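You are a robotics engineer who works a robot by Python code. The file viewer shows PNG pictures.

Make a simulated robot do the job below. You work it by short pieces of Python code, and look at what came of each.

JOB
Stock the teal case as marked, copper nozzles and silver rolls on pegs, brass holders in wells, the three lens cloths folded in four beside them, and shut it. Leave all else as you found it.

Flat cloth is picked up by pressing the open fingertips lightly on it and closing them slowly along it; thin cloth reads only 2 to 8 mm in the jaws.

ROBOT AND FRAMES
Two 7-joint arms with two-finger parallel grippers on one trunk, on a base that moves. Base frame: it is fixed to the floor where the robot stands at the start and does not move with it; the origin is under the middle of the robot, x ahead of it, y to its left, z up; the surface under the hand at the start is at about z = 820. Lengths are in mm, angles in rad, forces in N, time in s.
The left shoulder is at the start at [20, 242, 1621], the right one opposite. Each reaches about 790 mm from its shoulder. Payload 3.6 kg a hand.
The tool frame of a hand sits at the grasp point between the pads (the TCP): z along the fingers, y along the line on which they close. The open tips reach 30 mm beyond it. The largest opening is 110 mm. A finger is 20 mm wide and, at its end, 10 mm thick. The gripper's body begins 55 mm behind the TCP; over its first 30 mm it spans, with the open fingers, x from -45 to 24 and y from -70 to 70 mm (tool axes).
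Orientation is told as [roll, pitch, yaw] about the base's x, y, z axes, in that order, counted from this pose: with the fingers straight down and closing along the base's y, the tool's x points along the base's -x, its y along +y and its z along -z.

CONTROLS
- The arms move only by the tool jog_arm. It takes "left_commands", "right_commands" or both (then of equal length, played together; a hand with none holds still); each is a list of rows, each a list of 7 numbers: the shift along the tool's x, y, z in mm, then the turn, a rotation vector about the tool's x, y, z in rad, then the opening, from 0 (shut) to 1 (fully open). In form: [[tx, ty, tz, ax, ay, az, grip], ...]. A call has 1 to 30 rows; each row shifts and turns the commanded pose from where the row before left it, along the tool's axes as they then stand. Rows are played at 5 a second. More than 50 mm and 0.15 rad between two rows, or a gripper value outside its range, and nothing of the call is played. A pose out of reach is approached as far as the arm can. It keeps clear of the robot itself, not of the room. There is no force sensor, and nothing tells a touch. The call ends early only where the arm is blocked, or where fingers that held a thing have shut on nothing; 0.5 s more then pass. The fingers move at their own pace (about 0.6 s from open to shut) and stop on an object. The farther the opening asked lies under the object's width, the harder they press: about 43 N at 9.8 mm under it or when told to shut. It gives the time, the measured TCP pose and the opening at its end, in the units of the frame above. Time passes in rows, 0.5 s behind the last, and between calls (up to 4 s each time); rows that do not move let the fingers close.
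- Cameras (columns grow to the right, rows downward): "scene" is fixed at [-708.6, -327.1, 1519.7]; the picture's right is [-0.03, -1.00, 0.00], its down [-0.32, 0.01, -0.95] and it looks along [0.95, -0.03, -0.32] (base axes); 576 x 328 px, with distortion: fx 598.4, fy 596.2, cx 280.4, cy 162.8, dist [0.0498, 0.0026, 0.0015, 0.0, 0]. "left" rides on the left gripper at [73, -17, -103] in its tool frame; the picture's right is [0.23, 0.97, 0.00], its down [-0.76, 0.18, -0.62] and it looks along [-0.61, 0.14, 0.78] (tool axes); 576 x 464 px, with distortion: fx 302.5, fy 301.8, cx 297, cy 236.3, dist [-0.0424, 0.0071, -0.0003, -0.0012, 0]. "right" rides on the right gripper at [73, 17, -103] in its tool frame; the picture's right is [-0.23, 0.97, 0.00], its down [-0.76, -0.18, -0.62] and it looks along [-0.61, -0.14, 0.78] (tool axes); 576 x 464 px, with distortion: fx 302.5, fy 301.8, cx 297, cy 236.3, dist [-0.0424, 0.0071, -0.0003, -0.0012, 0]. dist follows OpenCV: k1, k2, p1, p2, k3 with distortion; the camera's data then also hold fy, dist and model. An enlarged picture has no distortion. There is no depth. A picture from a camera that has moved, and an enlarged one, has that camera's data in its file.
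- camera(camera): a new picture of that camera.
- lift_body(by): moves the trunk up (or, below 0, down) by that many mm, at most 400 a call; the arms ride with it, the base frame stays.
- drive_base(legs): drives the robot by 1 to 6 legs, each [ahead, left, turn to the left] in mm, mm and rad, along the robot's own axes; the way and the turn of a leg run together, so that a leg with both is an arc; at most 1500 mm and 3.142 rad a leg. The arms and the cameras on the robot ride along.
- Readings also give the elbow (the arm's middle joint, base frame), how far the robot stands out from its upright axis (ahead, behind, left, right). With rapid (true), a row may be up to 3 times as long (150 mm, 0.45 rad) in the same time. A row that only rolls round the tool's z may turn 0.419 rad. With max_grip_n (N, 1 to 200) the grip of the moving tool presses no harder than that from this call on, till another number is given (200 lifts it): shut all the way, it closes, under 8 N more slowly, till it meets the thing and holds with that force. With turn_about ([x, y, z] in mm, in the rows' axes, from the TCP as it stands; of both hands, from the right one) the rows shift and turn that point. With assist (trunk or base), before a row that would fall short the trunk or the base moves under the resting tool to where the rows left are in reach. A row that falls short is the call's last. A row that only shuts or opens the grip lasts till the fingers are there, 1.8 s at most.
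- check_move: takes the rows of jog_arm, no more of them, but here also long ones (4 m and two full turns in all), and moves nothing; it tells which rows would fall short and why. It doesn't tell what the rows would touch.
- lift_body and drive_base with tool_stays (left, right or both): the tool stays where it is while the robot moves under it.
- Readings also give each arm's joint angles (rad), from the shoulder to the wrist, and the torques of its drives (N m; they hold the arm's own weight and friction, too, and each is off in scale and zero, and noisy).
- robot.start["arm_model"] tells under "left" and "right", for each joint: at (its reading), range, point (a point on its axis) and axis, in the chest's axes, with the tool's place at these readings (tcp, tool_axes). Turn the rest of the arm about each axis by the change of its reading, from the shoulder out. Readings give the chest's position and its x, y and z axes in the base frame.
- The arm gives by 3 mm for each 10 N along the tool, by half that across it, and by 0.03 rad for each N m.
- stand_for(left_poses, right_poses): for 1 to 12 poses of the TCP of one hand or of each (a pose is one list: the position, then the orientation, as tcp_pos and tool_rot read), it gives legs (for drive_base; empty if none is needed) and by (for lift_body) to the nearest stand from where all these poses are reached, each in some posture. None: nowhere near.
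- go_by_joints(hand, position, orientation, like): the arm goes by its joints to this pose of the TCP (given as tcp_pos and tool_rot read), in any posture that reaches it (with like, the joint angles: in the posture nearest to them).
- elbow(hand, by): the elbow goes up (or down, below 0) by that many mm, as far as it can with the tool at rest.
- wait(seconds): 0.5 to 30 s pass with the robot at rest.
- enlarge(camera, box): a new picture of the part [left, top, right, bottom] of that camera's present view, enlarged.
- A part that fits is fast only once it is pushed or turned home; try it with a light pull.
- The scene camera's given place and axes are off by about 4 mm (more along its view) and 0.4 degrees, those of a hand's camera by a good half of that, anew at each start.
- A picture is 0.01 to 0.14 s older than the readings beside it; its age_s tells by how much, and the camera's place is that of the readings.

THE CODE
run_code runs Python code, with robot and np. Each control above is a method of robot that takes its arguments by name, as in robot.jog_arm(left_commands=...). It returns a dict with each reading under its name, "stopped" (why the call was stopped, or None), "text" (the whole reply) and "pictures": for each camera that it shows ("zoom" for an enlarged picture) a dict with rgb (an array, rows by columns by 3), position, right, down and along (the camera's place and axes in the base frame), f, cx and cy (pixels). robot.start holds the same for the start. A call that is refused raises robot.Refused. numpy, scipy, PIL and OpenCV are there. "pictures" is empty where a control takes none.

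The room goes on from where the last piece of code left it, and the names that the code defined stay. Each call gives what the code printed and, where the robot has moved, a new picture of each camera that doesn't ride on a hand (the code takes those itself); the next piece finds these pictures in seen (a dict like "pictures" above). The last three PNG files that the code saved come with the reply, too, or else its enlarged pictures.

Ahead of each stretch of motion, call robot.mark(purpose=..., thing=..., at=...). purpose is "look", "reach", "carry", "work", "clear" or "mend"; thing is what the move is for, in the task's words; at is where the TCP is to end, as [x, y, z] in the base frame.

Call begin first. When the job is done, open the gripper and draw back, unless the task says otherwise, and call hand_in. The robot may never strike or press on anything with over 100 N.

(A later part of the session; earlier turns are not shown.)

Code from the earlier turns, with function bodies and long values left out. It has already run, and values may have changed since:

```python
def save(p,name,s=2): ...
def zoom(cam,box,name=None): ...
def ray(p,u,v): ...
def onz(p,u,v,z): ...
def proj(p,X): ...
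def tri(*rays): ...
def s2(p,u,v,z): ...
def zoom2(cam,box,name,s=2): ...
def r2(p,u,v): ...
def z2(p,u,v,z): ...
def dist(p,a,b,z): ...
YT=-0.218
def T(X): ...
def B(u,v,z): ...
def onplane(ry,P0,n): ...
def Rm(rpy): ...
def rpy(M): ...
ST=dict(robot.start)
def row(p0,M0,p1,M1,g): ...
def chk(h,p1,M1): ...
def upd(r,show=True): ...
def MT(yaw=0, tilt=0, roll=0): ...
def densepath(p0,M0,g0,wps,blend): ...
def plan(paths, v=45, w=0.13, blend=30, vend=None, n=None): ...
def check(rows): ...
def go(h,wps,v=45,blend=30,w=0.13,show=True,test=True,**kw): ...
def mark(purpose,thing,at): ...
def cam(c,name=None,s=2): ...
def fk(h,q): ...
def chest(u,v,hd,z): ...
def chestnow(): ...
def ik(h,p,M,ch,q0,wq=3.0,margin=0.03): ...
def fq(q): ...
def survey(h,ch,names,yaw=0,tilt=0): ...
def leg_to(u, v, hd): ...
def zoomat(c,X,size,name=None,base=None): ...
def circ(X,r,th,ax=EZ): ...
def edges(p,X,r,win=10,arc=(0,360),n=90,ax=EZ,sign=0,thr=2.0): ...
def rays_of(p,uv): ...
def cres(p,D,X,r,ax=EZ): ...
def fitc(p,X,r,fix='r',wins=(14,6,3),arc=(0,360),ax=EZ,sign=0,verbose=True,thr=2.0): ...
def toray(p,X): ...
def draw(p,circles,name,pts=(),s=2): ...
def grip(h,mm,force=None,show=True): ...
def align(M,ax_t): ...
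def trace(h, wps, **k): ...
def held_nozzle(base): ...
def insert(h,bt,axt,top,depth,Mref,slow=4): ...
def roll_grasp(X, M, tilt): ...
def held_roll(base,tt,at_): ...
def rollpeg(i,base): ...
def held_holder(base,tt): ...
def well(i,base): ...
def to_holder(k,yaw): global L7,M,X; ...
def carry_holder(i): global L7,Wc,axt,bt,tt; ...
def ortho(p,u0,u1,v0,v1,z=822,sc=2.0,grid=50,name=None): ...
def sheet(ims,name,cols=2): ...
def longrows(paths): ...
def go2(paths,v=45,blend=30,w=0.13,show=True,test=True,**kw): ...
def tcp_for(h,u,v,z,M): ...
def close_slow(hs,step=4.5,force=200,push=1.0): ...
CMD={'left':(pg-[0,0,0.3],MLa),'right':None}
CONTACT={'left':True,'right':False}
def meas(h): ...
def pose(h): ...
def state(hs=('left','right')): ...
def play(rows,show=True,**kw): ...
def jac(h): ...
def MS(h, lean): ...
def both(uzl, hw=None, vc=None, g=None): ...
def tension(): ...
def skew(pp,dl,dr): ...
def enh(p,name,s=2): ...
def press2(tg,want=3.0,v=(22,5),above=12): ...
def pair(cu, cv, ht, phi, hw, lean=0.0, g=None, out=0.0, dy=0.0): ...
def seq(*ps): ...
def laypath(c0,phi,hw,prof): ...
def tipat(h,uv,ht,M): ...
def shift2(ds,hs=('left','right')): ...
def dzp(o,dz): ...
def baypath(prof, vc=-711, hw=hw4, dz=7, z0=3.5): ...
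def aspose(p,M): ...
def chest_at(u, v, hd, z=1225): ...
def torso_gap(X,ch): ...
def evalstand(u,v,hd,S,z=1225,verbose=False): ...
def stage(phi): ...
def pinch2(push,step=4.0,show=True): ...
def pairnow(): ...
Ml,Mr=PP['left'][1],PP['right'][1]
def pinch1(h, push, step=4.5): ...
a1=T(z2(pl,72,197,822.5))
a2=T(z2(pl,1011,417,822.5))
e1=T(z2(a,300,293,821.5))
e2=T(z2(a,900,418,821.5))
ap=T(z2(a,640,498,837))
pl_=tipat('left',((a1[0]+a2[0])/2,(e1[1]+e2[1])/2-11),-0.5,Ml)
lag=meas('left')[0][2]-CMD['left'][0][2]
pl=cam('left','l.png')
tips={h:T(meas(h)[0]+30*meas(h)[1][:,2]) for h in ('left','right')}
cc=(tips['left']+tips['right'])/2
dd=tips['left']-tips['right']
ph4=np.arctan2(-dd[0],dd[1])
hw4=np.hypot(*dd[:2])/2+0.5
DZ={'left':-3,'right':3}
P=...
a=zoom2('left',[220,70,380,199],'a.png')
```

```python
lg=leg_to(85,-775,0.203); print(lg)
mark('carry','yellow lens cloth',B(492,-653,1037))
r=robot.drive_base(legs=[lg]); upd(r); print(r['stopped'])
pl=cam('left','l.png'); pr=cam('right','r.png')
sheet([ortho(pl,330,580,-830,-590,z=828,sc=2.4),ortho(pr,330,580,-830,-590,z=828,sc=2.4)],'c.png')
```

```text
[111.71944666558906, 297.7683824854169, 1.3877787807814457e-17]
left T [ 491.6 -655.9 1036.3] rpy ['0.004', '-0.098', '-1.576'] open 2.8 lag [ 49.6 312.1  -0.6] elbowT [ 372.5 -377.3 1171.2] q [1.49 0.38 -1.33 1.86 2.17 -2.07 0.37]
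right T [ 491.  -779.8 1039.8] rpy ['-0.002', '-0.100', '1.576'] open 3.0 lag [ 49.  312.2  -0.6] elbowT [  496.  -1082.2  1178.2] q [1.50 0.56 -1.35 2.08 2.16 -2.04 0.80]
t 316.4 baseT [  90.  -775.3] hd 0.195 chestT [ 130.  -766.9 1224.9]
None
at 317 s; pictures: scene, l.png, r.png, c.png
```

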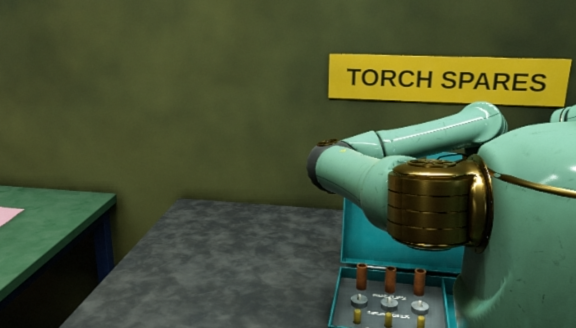

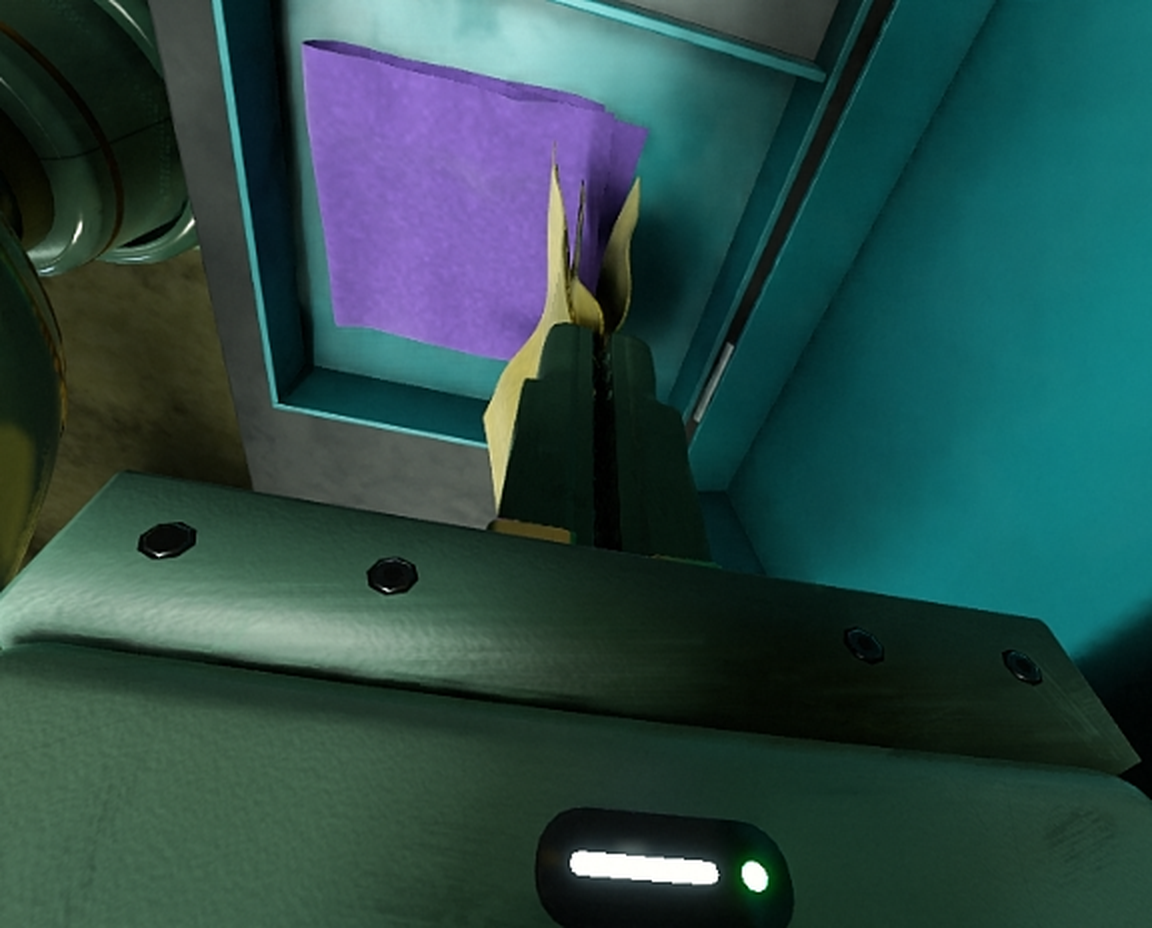

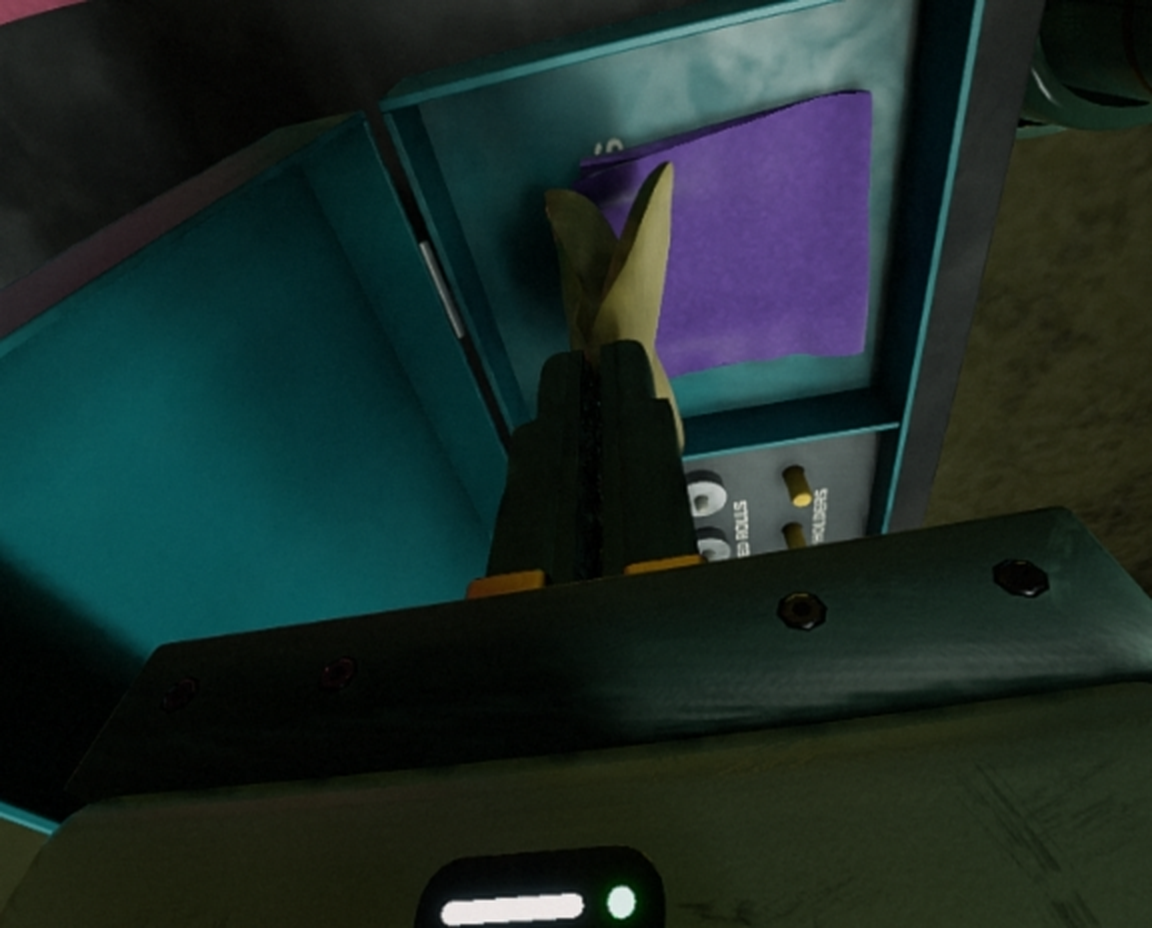

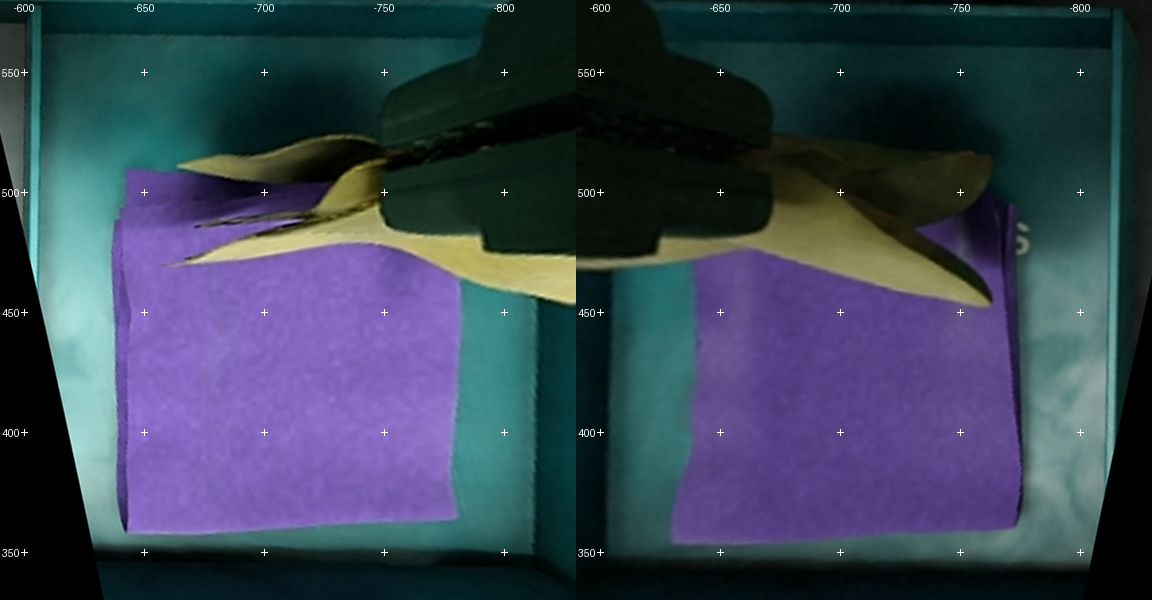

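```python
def baypath(prof,vc=-711,hw=60,dz=3,z0=3.5,sgn=1):
    out=[]
    for u,ht,ln,k,g in prof:
        f=-sgn*np.sqrt(max(0,1-k*k))*dz/hw
        out.append(dzp(pair(u,vc,z0+ht,f,hw,lean=ln,out=0.1,g=g,dy=-f),{'left':-dz*k,'right':dz*k}))
    return seq(*out)
P=baypath([(400,160,0.0,1,None),(361,129,-0.04,1,None),(406,106,-0.22,0.95,None),(464,63,-0.22,0.7,None),(511,14,-0.06,0.1,None)],vc=-712,hw=hw4,sgn=-1)
t=check(plan(P,v=[35,22,26,28,24],blend=8)); print(t); trace('right',P['right']); trace('left',P['left'])
```

```text
every row is in reach
   [ 400.  -774.  1015.9] [1.48 0.49 -1.45 2.34 2.07 -1.99 1.10] err 0 [  499.4 -1062.3  1167.3]
   [ 362.2 -774.   984.8] [1.39 0.45 -1.51 2.40 1.96 -1.96 1.19] err 0 [  494.9 -1051.7  1139.2]
   [ 413.5 -773.9  961. ] [1.27 0.53 -1.40 2.14 2.06 -1.93 0.81] err 0 [  479.6 -1078.9  1112.1]
   [ 472.7 -773.9  917.2] [1.18 0.52 -1.36 1.90 1.98 -1.91 0.55] err 0 [  469.9 -1078.2  1089.4]
   [ 515.8 -773.9  867.1] [1.09 0.50 -1.35 1.78 1.69 -1.81 0.41] err 0 [  458.1 -1073.8  1065.5]
   [ 400.  -650.  1012.4] [1.44 0.49 -1.40 2.23 2.10 -2.01 0.60] err 0 [ 351.  -349.3 1156.6]
   [ 362.2 -650.   981.3] [1.35 0.52 -1.46 2.32 2.02 -1.99 0.66] err 0 [ 340.5 -345.5 1132.6]
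   [ 411.6 -650.1  957.8] [1.31 0.45 -1.42 1.99 2.16 -2.03 0.41] err 0 [ 347.2 -363.2 1118.2]
   [ 468.4 -650.1  915.5] [1.23 0.36 -1.39 1.70 2.06 -2.02 0.19] err 0 [ 351.6 -389.3 1094. ]
   [ 509.8 -650.1  869. ] [1.13 0.32 -1.36 1.58 1.74 -1.87 0.01] err 0 [ 343.  -403.2 1066.7]
at 318 s; pictures: scene
```

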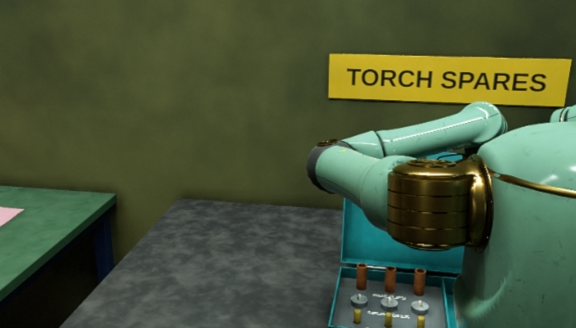

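```python
mark('carry','yellow lens cloth',P['left'][-1][0])
go2(P,v=[35,22,26,28,24],blend=8)
pl=cam('left','l.png'); pr=cam('right','r.png')
```

```text
left T [ 509.7 -649.7  869. ] rpy ['-0.065', '-0.100', '-1.575'] open 2.8 lag [-0.1  0.3  0. ] elbowT [ 341.6 -404.8 1063.8] q [1.11 0.32 -1.34 1.58 1.75 -1.89 0.02]
right T [ 515.7 -773.3  867.5] rpy ['0.061', '-0.098', '1.576'] open 2.8 lag [-0.   0.7  0.4] elbowT [  459.2 -1073.1  1067. ] q [1.09 0.50 -1.36 1.78 1.69 -1.81 0.41]
t 320.9 baseT [  89.9 -775.7] hd 0.195 chestT [ 129.9 -766.4 1225.2]
at 321 s; pictures: scene, l.png, r.png
```

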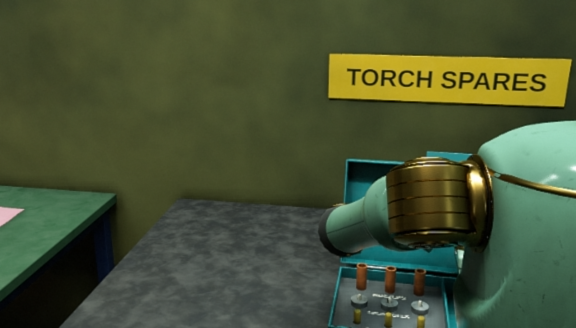

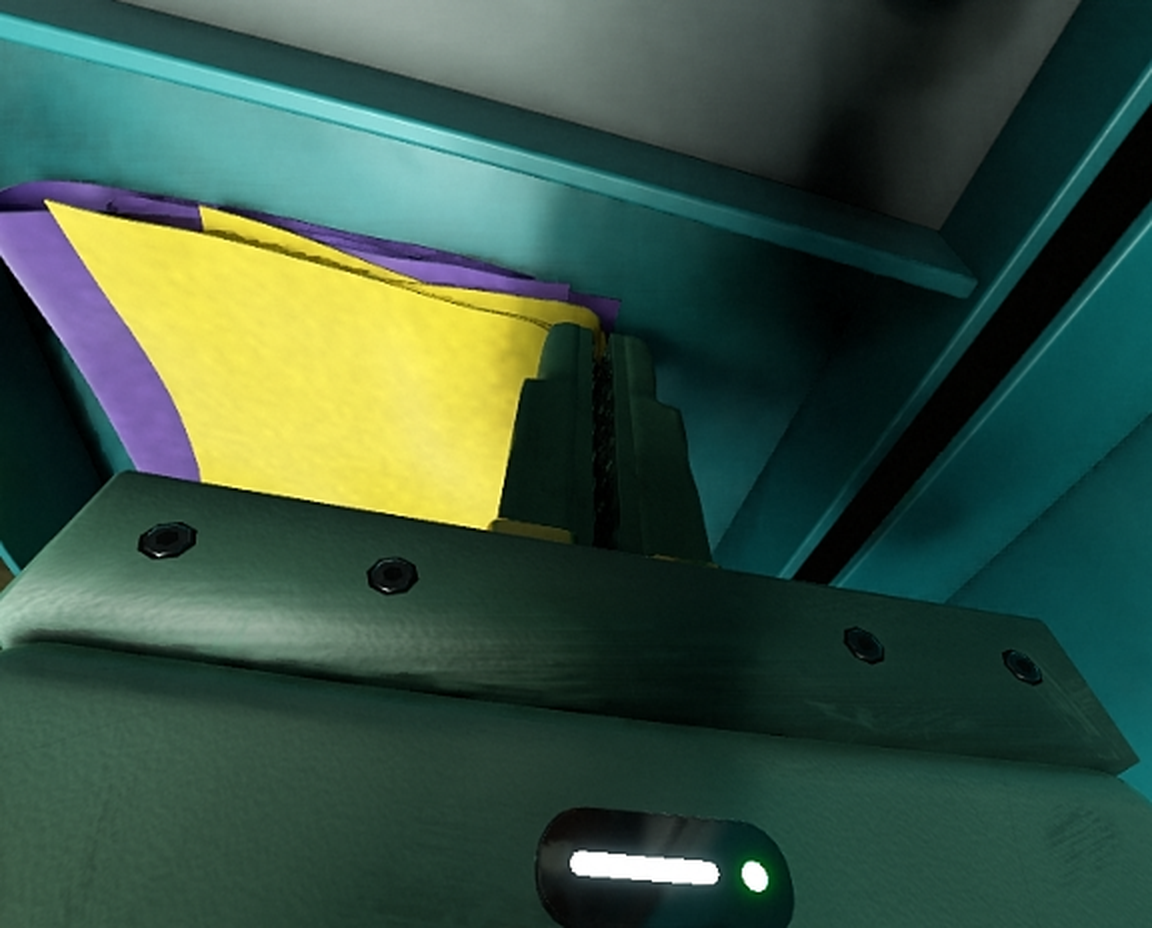

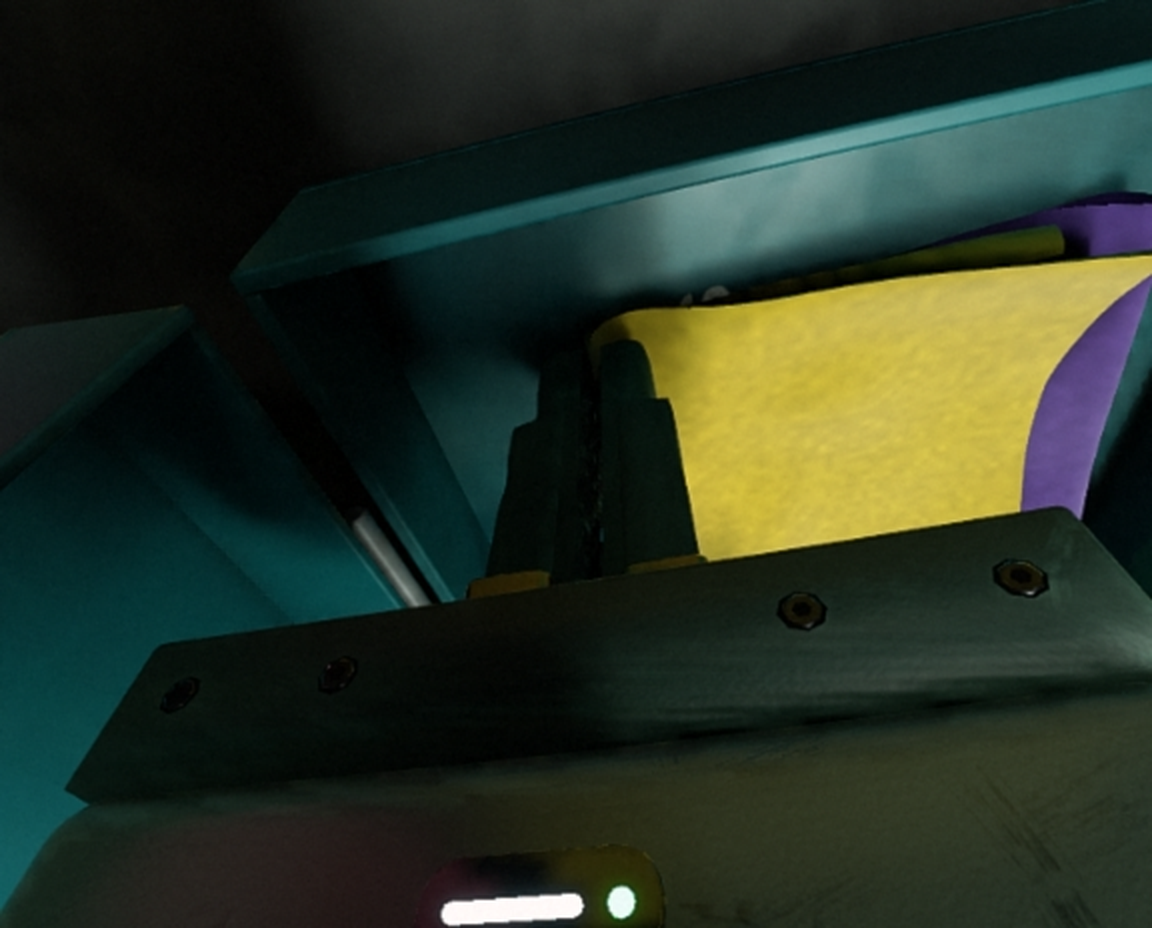

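```python
a=zoom2('left',[0,70,170,207],'a.png'); b=zoom2('right',[436,80,576,193],'b.png')
print(T(z2(pl,45,200,834)),T(z2(pl,200,205,831)),T(z2(pl,598,318,835)),T(z2(pr,1063,235,833)),T(z2(pr,1152,257,838)),T(z2(pr,1023,510,835)),T(z2(pl,200,482,835)))
```

```text
[ 374.9 -642.5  834. ] [ 410.6 -636.4  831. ] [ 505.8 -638.7  835. ] [ 397.6 -776.1  833. ] [ 376.7 -767.8  838. ] [ 381.3 -673.4  835. ] [ 391.9 -731.4  835. ]
at 321 s; pictures: a.png, b.png
```

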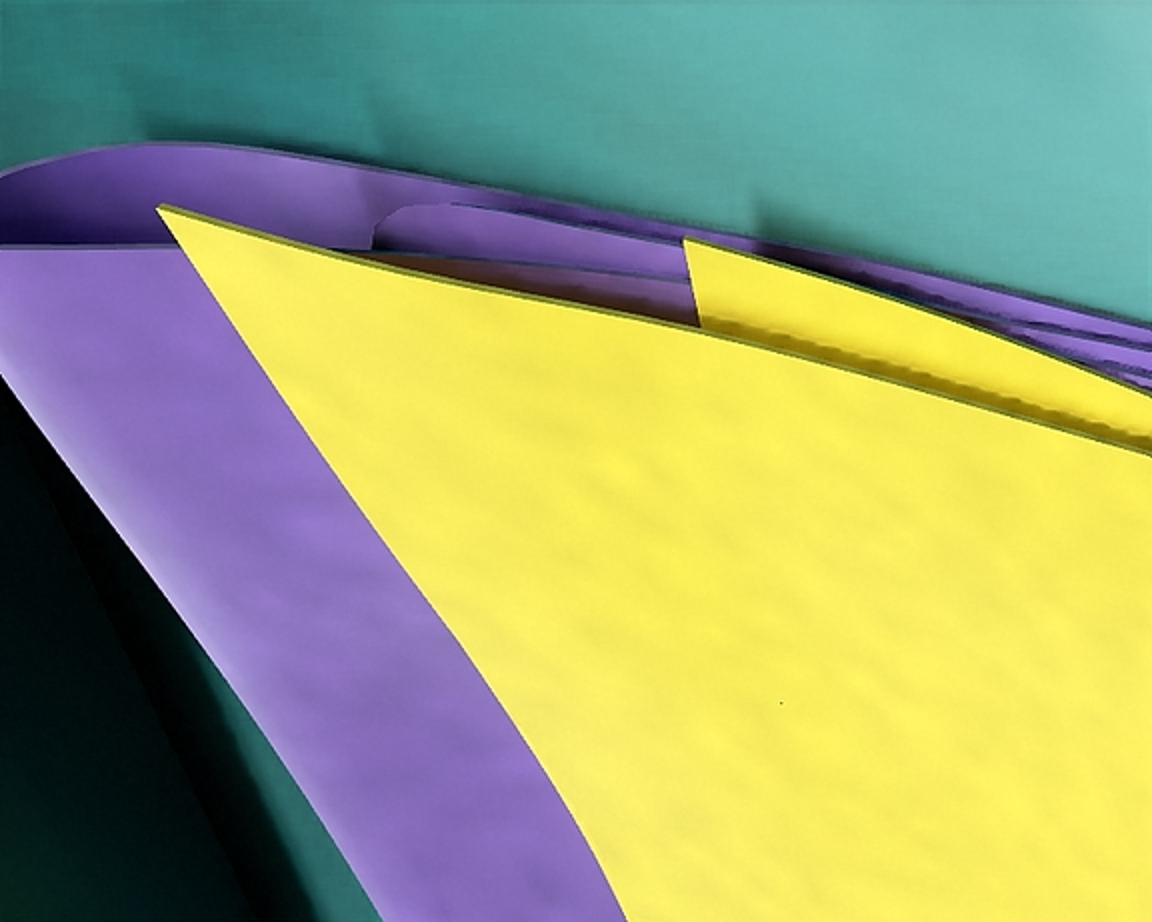

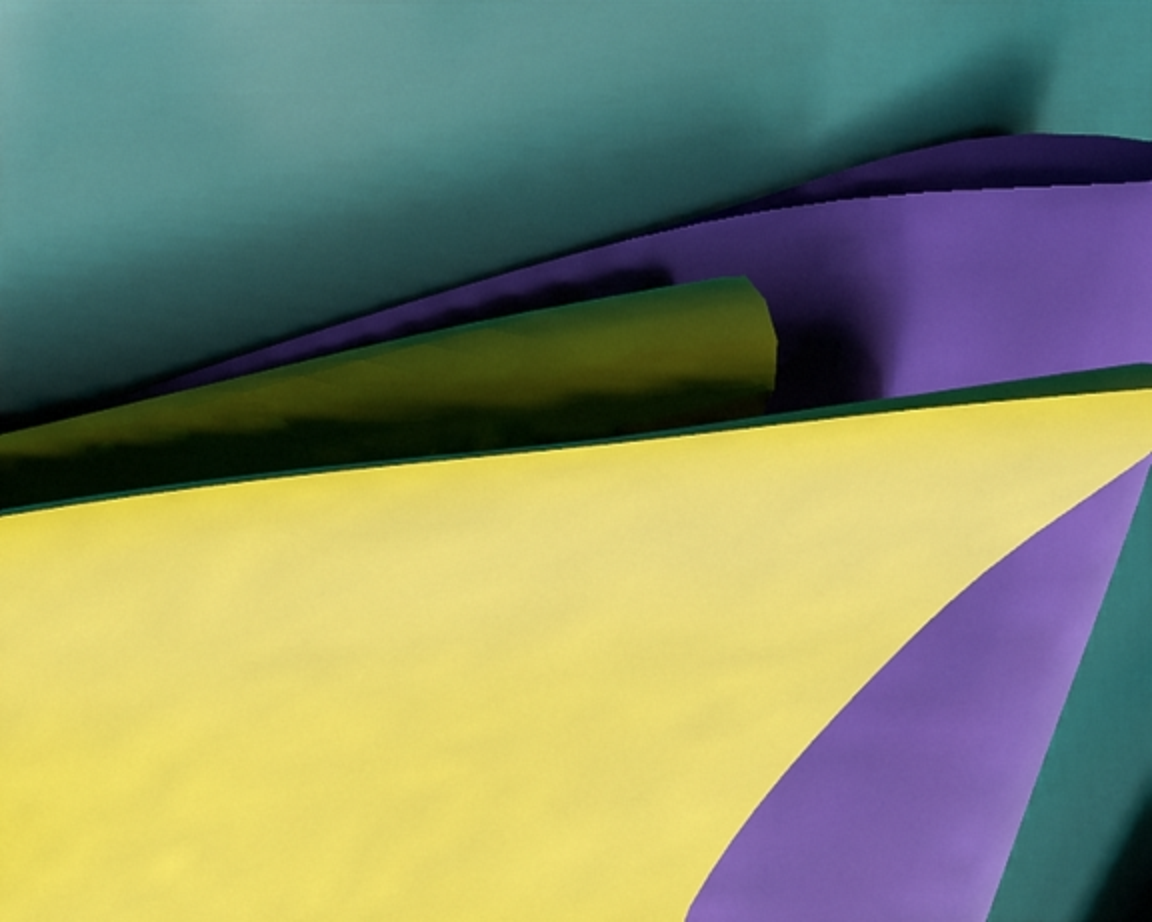

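```python
def fake(pic,h,p,M):
    p0,M0=meas(h); R=M@M0.T; q=dict(pic)
    q['position']=p+R@(np.array(pic['position'])-p0)
    for k in ('right','down','along'): q[k]=R@np.array(pic[k])
    return q
fl=fake(pl,'left',B(462.5,-1066.3,854.4),Rm([-0.002,-0.101,YT-1.560]))
print('left: near',T(z2(fl,68,162,823)),'far',T(z2(fl,1033,378,823)),T(z2(fl,1022,371,822)),'pinch',T(z2(fl,598,325,823)))
fr=fake(pr,'right',B(471,-1176.7,852.3),Rm([-0.003,-0.099,YT+1.588]))
print('right: far',T(z2(fr,91,411,829)),'near>',T(z2(fr,1152,172,828)),'pinch',T(z2(fr,590,345,823)))
```

```text
left: near [  347.8 -1045.6   823. ] far [  569.7 -1041.5   823. ] [  566.5 -1041.    822. ] pinch [  460.7 -1055.5   823. ]
right: far [  594.2 -1196.1   829. ] near> [  354.3 -1200.3   828. ] pinch [  470.5 -1182.5   823. ]
at 321 s; pictures: none, as the robot has not moved
```

```python
P1=baypath([(516,80,-0.03,0.8,None),(528,150,0.0,1,None),(549,137,0.06,1,None)],vc=-712,hw=hw4,sgn=-1)
P2=baypath([(500,108,0.25,0.95,None),(443,62,0.28,0.7,None),(386,13,0.15,0.1,None)],vc=-712,hw=hw4,sgn=1)
P3=baypath([(386,14,0.13,0.1,16),(380,28,0.07,0.1,18),(372,54,0.0,0.1,18),(400,110,0.0,0.1,30)],vc=-712,hw=hw4,sgn=1)
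t=check(longrows({h:P1[h]+P2[h]+P3[h] for h in P1})); print(t)
if 'every row' in t:
    mark('mend','yellow lens cloth',P1['left'][-1][0])
    go2(P1,v=[30,30,18],blend=12)
    pl=cam('left','l.png'); pr=cam('right','r.png')
```

```text
every row is in reach
left T [ 546.6 -649.8  989.7] rpy ['0.065', '-0.099', '-1.569'] open 2.5 lag [-0.6  0.2  0.4] elbowT [ 371.4 -395.9 1131.9] q [1.36 0.32 -1.29 1.66 1.93 -2.02 0.17]
right T [ 547.2 -774.3  992.6] rpy ['-0.058', '-0.100', '1.569'] open 2.8 lag [ 0.  -0.3 -0.2] elbowT [  490.3 -1076.5  1143.1] q [1.37 0.53 -1.32 1.89 1.94 -1.99 0.60]
t 322.7 baseT [  89.9 -775.7] hd 0.195 chestT [ 130.1 -766.1 1224.9]
at 323 s; pictures: scene, l.png, r.png
```

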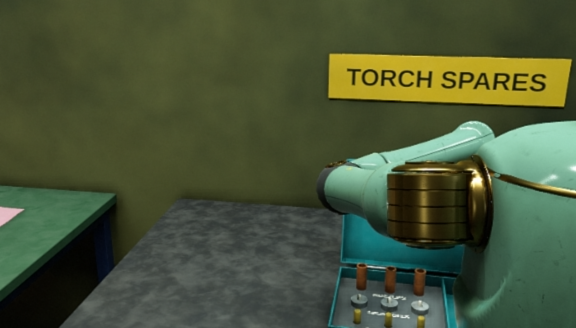

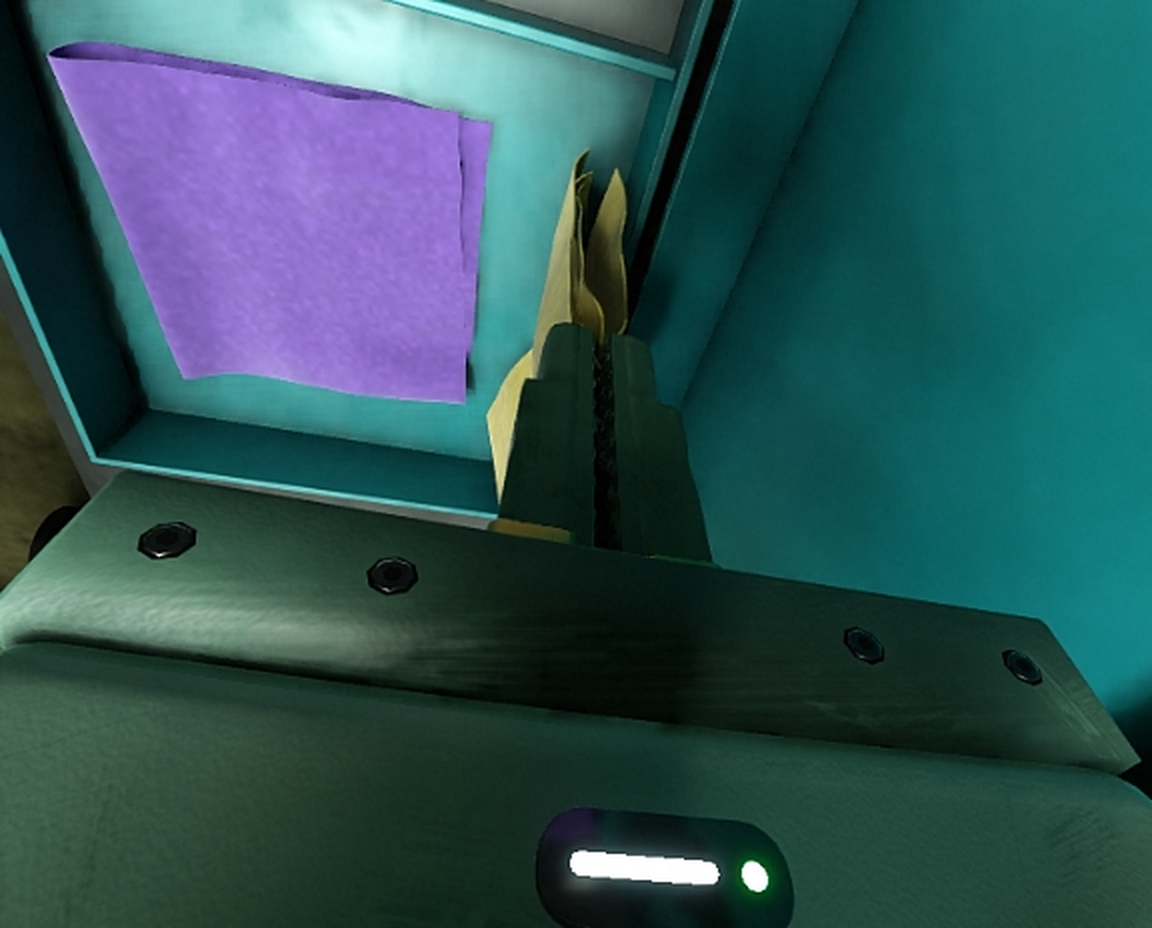

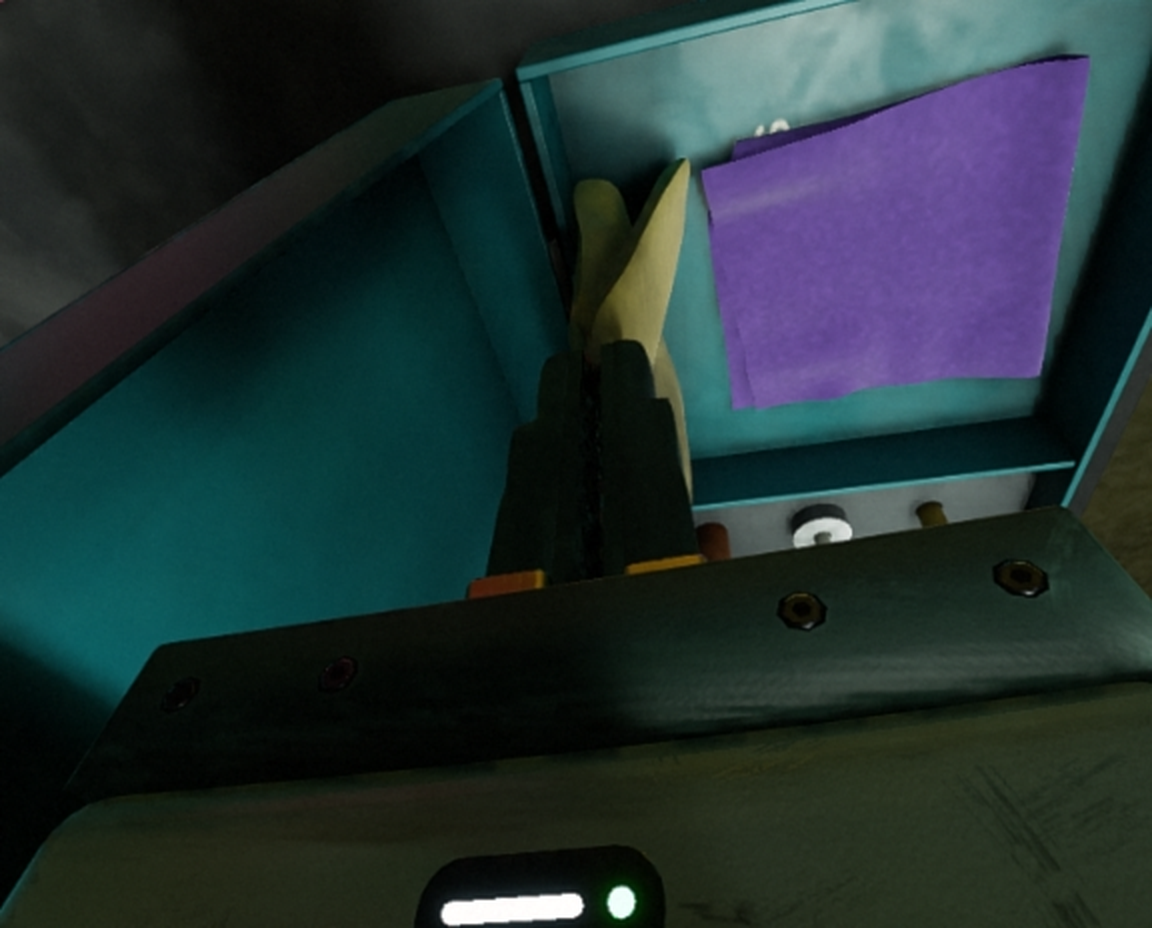

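```python
P2=baypath([(545,124,0.18,1,None),(498,103,0.27,0.95,None),(443,61,0.28,0.7,None),(386,13,0.15,0.1,None)],vc=-712,hw=hw4,sgn=1)
mark('carry','yellow lens cloth',P2['left'][-1][0])
go2(P2,v=[15,26,28,24],blend=8)
pl=cam('left','l.png'); pr=cam('right','r.png')
```

```text
left T [ 384.7 -650.6  868.3] rpy ['0.154', '-0.103', '-1.571'] open 2.5 lag [ 0.2 -0.5  0.6] elbowT [ 285.5 -350.4 1041. ] q [0.98 0.54 -1.49 2.21 1.38 -1.89 0.44]
right T [ 378.6 -773.5  865.2] rpy ['-0.152', '-0.101', '1.565'] open 3.0 lag [ 0.   0.4 -0.6] elbowT [  447.7 -1064.6  1046.9] q [1.04 0.47 -1.66 2.26 1.37 -1.99 1.08]
t 325.6 baseT [  89.9 -775.7] hd 0.195 chestT [ 130.  -766.4 1225.2]
at 326 s; pictures: scene, l.png, r.png
```

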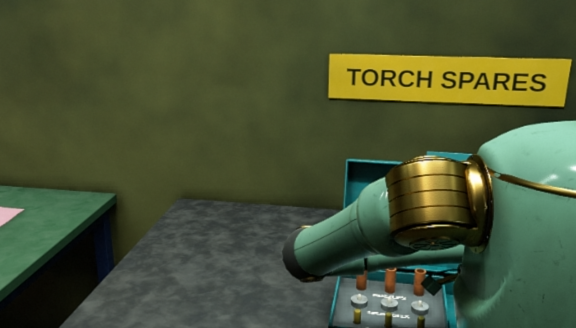

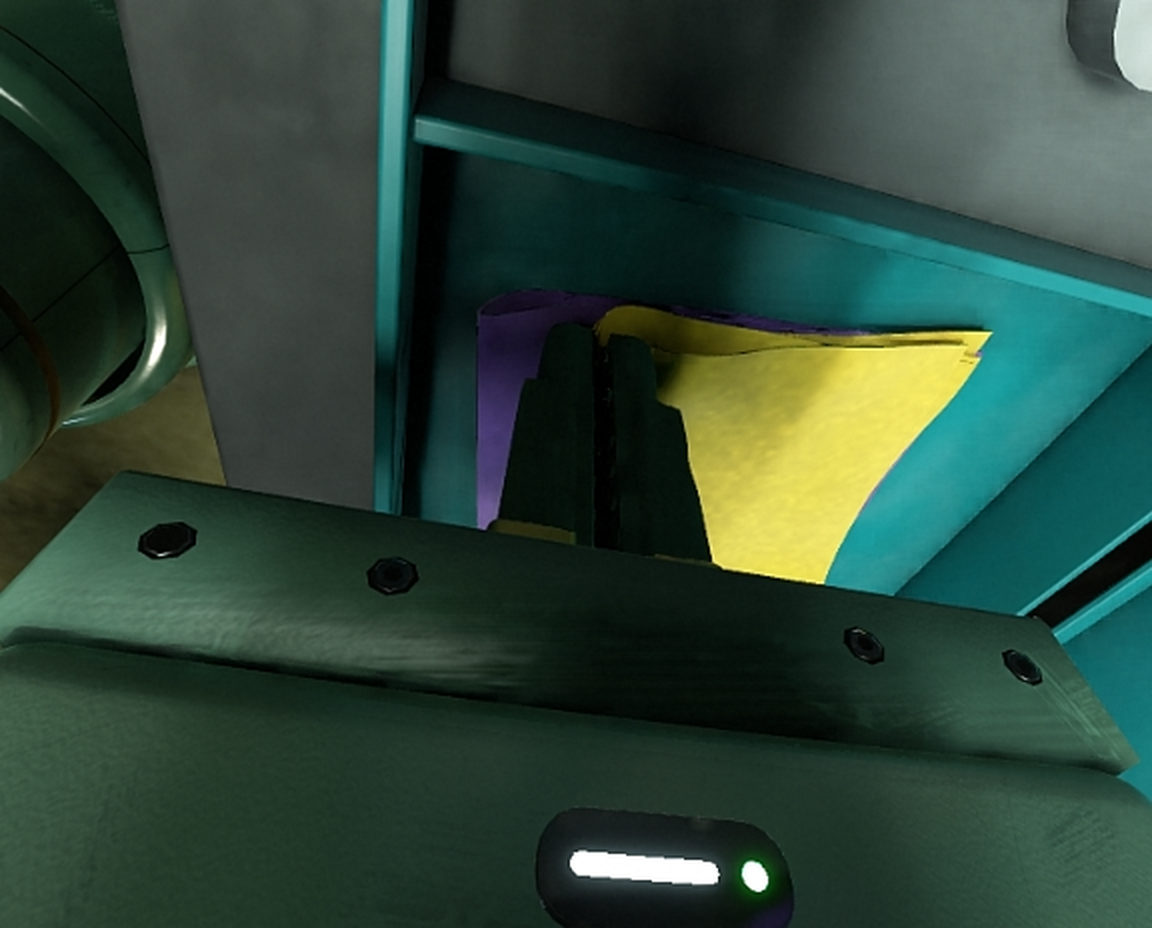

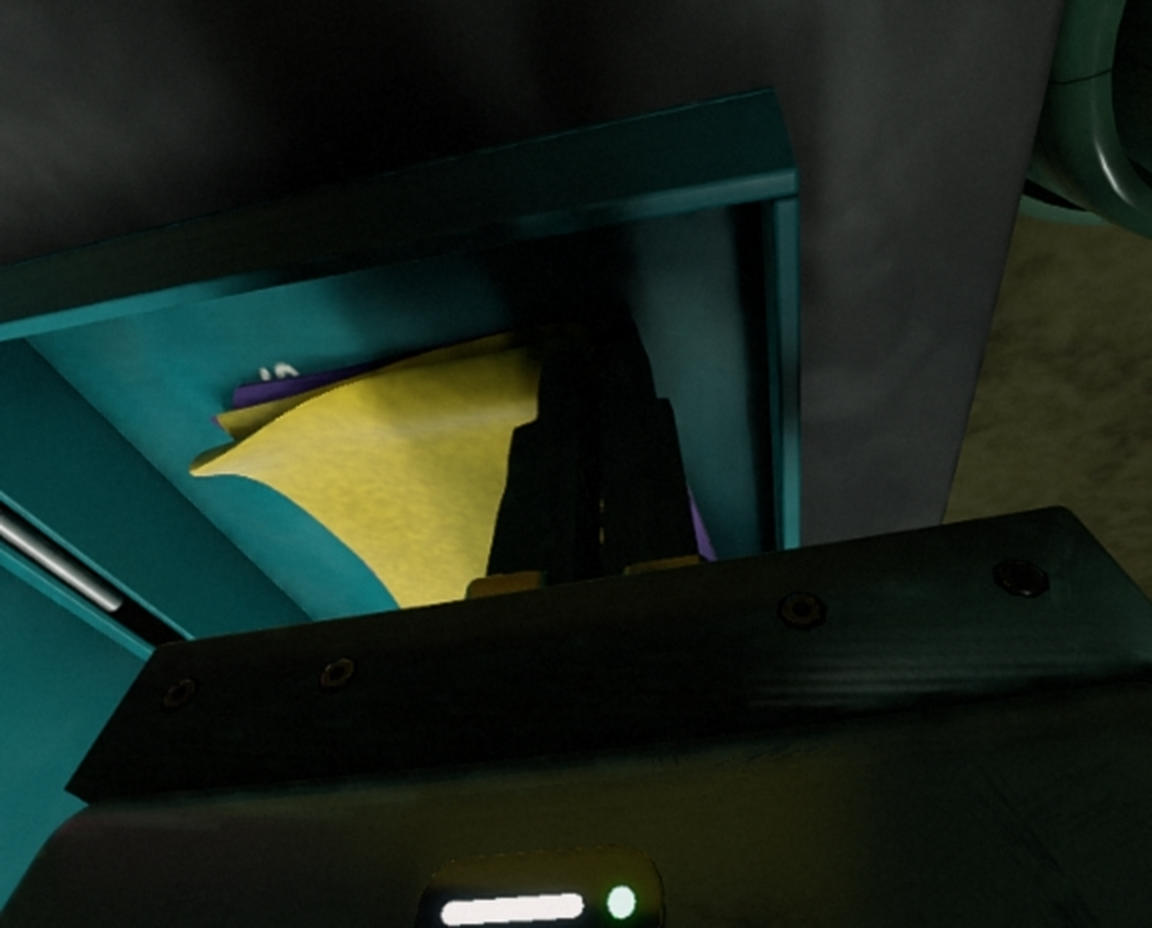

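```python
mark('clear','yellow lens cloth',P3['left'][-1][0])
go2(P3,v=[10,12,16,35],blend=6)
pl=cam('left','l.png'); pr=cam('right','r.png')
sheet([ortho(pl,330,580,-830,-590,z=834,sc=2.4),ortho(pr,330,580,-830,-590,z=834,sc=2.4)],'c.png')
```

```text
left T [ 403.3 -650.3  965.1] rpy ['-0.005', '-0.098', '-1.569'] open 30.6 lag [ 0.3 -0.2  0. ] elbowT [ 338.2 -352.2 1115. ] q [1.29 0.49 -1.41 2.19 1.95 -2.01 0.54]
right T [ 397.8 -773.8  963.4] rpy ['0.004', '-0.099', '1.576'] open 29.7 lag [0.8 0.2 0.2] elbowT [  485.  -1066.3  1119.9] q [1.31 0.50 -1.49 2.31 1.88 -1.99 1.05]
t 327.6 baseT [  89.9 -775.7] hd 0.195 chestT [ 130.2 -766.3 1224.7]
at 328 s; pictures: scene, l.png, r.png, c.png
```

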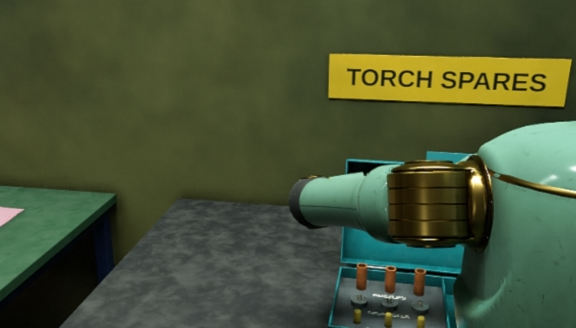

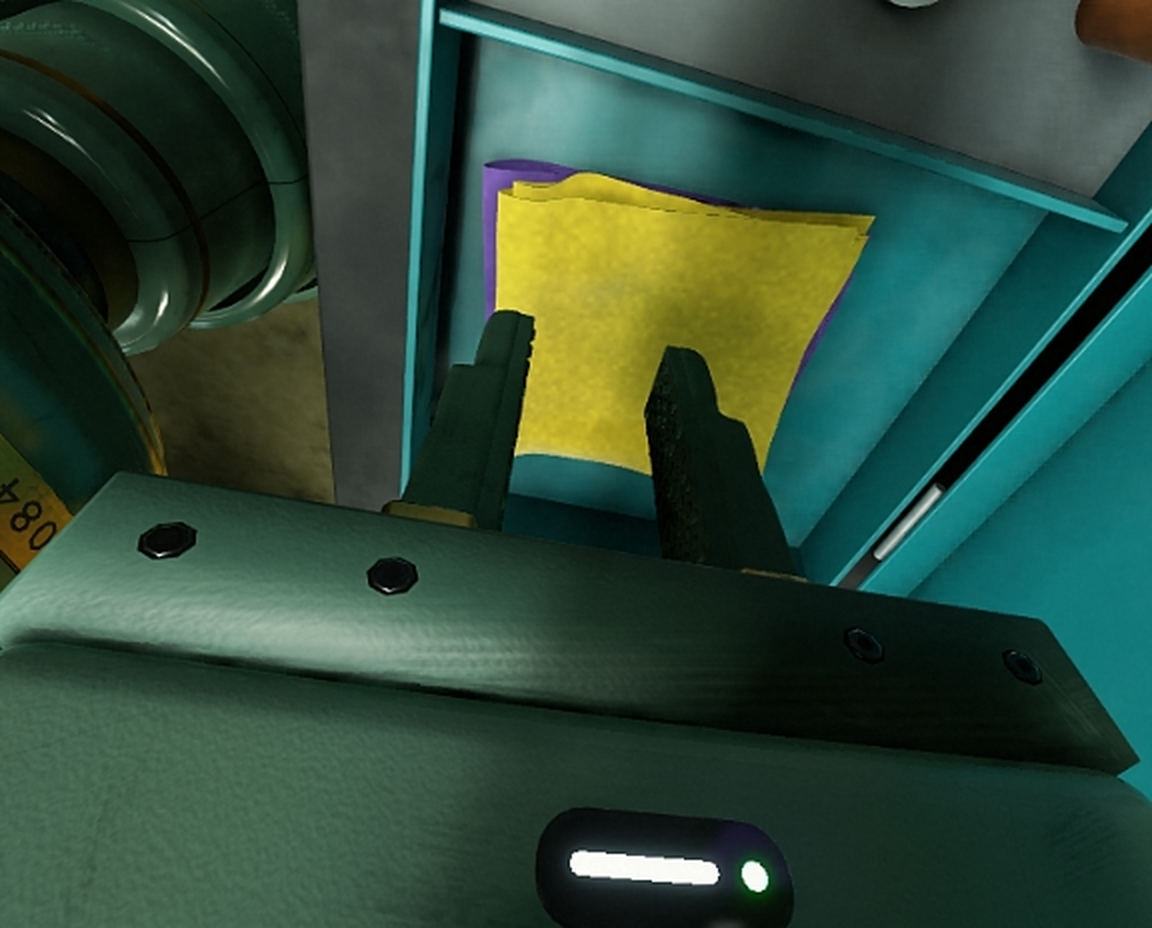

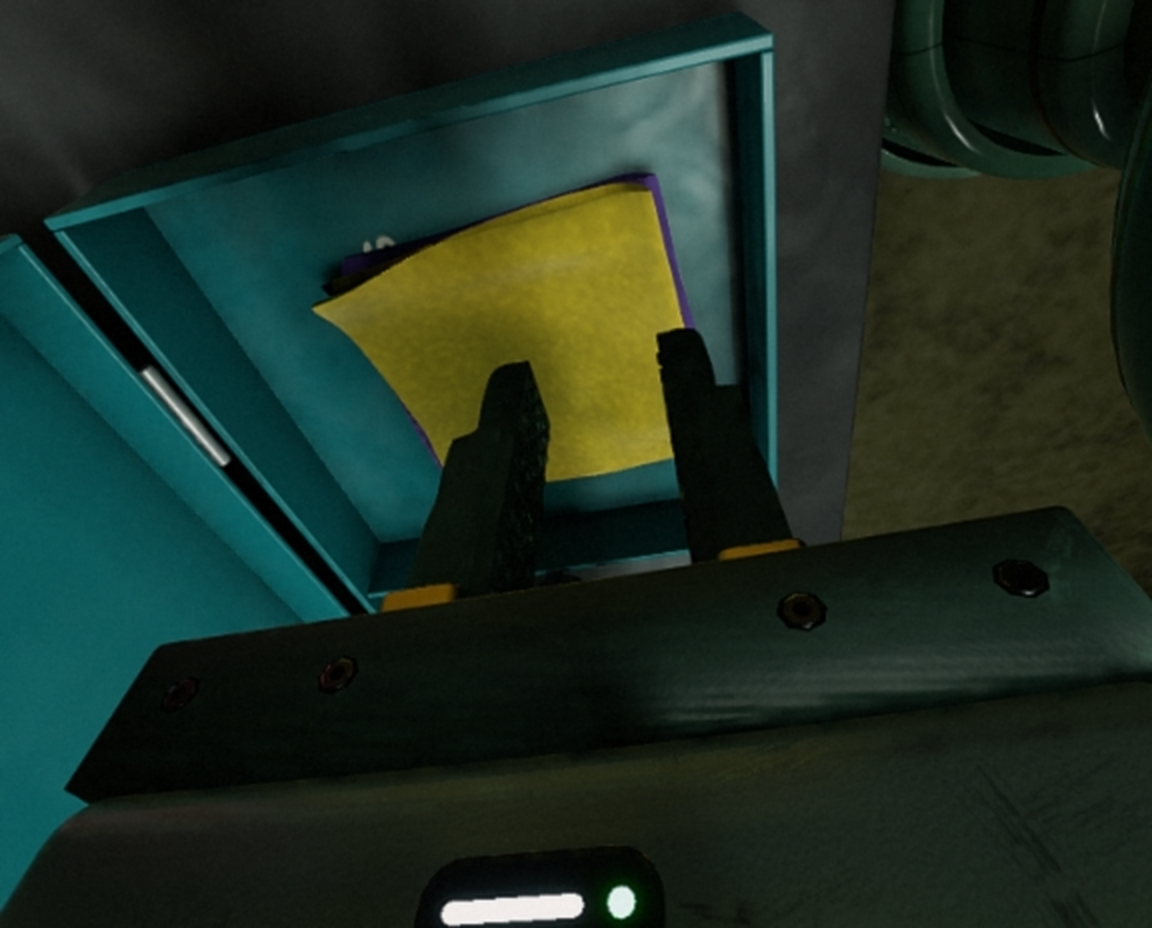

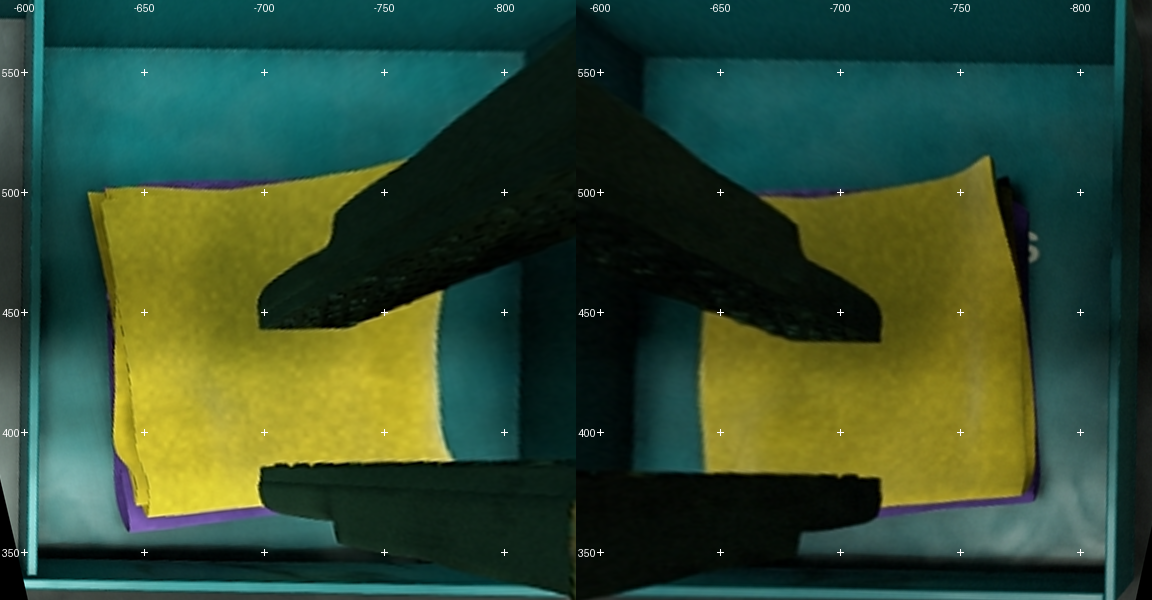

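```python
du=76
S=[pair(471+du,-1023,0,np.pi/2,129),pair(470+du,-955,158,np.pi/2,130),pair(470+du,-1062,103,np.pi/2,130,lean=0.1),pair(470+du,-1172,5,np.pi/2,130,lean=0.2),pair(465+du,-1120,0,0,60,out=0.1)]
print(evalstand(116,-1087,0.2,S,verbose=True))
ch=chest_at(116,-1087,0.2); q=np.array(ST['left_joint angles'])
for u,ht,tl in ((500,90,0),(668,50,0.0),(668,0,0.0),(668,0,0.1),(540,0,0.0),(420,0,0)):
    M=MT(0,tl); q,e,el=ik('left',B(u,-1020,822+ht)-30*M[:,2],M,ch,q,wq=1); print(u,ht,tl,fq(q),round(e,1),el)
```

```text
left [  418. -1023.   852.] [1.13 0.24 -1.64 1.93 1.61 -1.92 2.12] e0 gap 36 [ 372.3 -737.5 1056.9]
left [ 416. -955. 1010.] [1.56 0.46 -1.54 2.24 2.12 -1.99 2.23] e0 gap 58 [ 387.1 -667.2 1187.9]
left [  416.  -1065.    954.9] [1.50 0.02 -1.68 1.93 2.03 -2.00 2.38] e0 gap 25 [ 430.2 -795.4 1161.4]
left [  416.  -1178.    856.4] [0.98 -0.37 -1.58 1.32 1.71 -2.33 2.32] e1 gap 41 [ 362.6 -930.3 1040.6]
left [  541.  -1057.    851.9] [1.00 0.03 -1.28 1.40 1.53 -1.93 0.08] e0 gap 161 [ 372.1 -803.1 1032.2]
right [  676.  -1023.    849.5] [1.24 0.09 -1.36 0.91 1.64 -1.71 -1.61] e0 gap 347 [  504.  -1249.4  1093.9]
right [ 676.  -955.  1007.5] [1.53 -0.08 -1.31 0.81 1.95 -2.03 -1.39] e0 gap 359 [  513.2 -1193.9  1181.9]
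right [  676.  -1065.    952.4] [1.34 0.35 -1.27 1.31 1.86 -1.90 -1.42] e0 gap 343 [  522.7 -1329.2  1127.7]
right [  676.  -1178.    853.9] [1.07 0.63 -1.18 1.41 1.69 -1.59 -1.79] e0 gap 357 [  477.8 -1423.5  1077.3]
right [  541.  -1183.    849.4] [0.96 0.80 -1.30 1.97 1.56 -1.70 0.26] e0 gap 169 [  444.9 -1473.1  1071.3]
(np.float64(0.6704709477842921), np.float64(25.426072343013992), np.float64(0.8124224578743696))
500 90 0 [1.46 0.19 -1.61 1.76 1.92 -1.85 1.96] 0.0 [ 416.1 -743.6 1150.6]
668 50 0.0 [1.41 -0.21 -1.53 0.65 1.85 -1.70 1.18] 0.0 [ 427.  -867.9 1143. ]
668 0 0.0 [1.33 -0.33 -1.56 0.37 1.78 -1.56 0.98] 0.0 [ 414.6 -906.5 1124. ]
668 0 0.1 [1.34 -0.16 -1.62 0.73 1.68 -1.49 1.18] 0.0 [ 420.2 -856.1 1117.6]
540 0 0.0 [1.38 0.11 -1.77 1.45 1.75 -1.57 1.67] 0.0 [ 415.2 -771.4 1122.2]
420 0 0 [1.37 0.20 -1.88 1.93 1.62 -1.61 2.09] 0.0 [ 405.3 -741.2 1118.3]
at 328 s; pictures: none, as the robot has not moved
```

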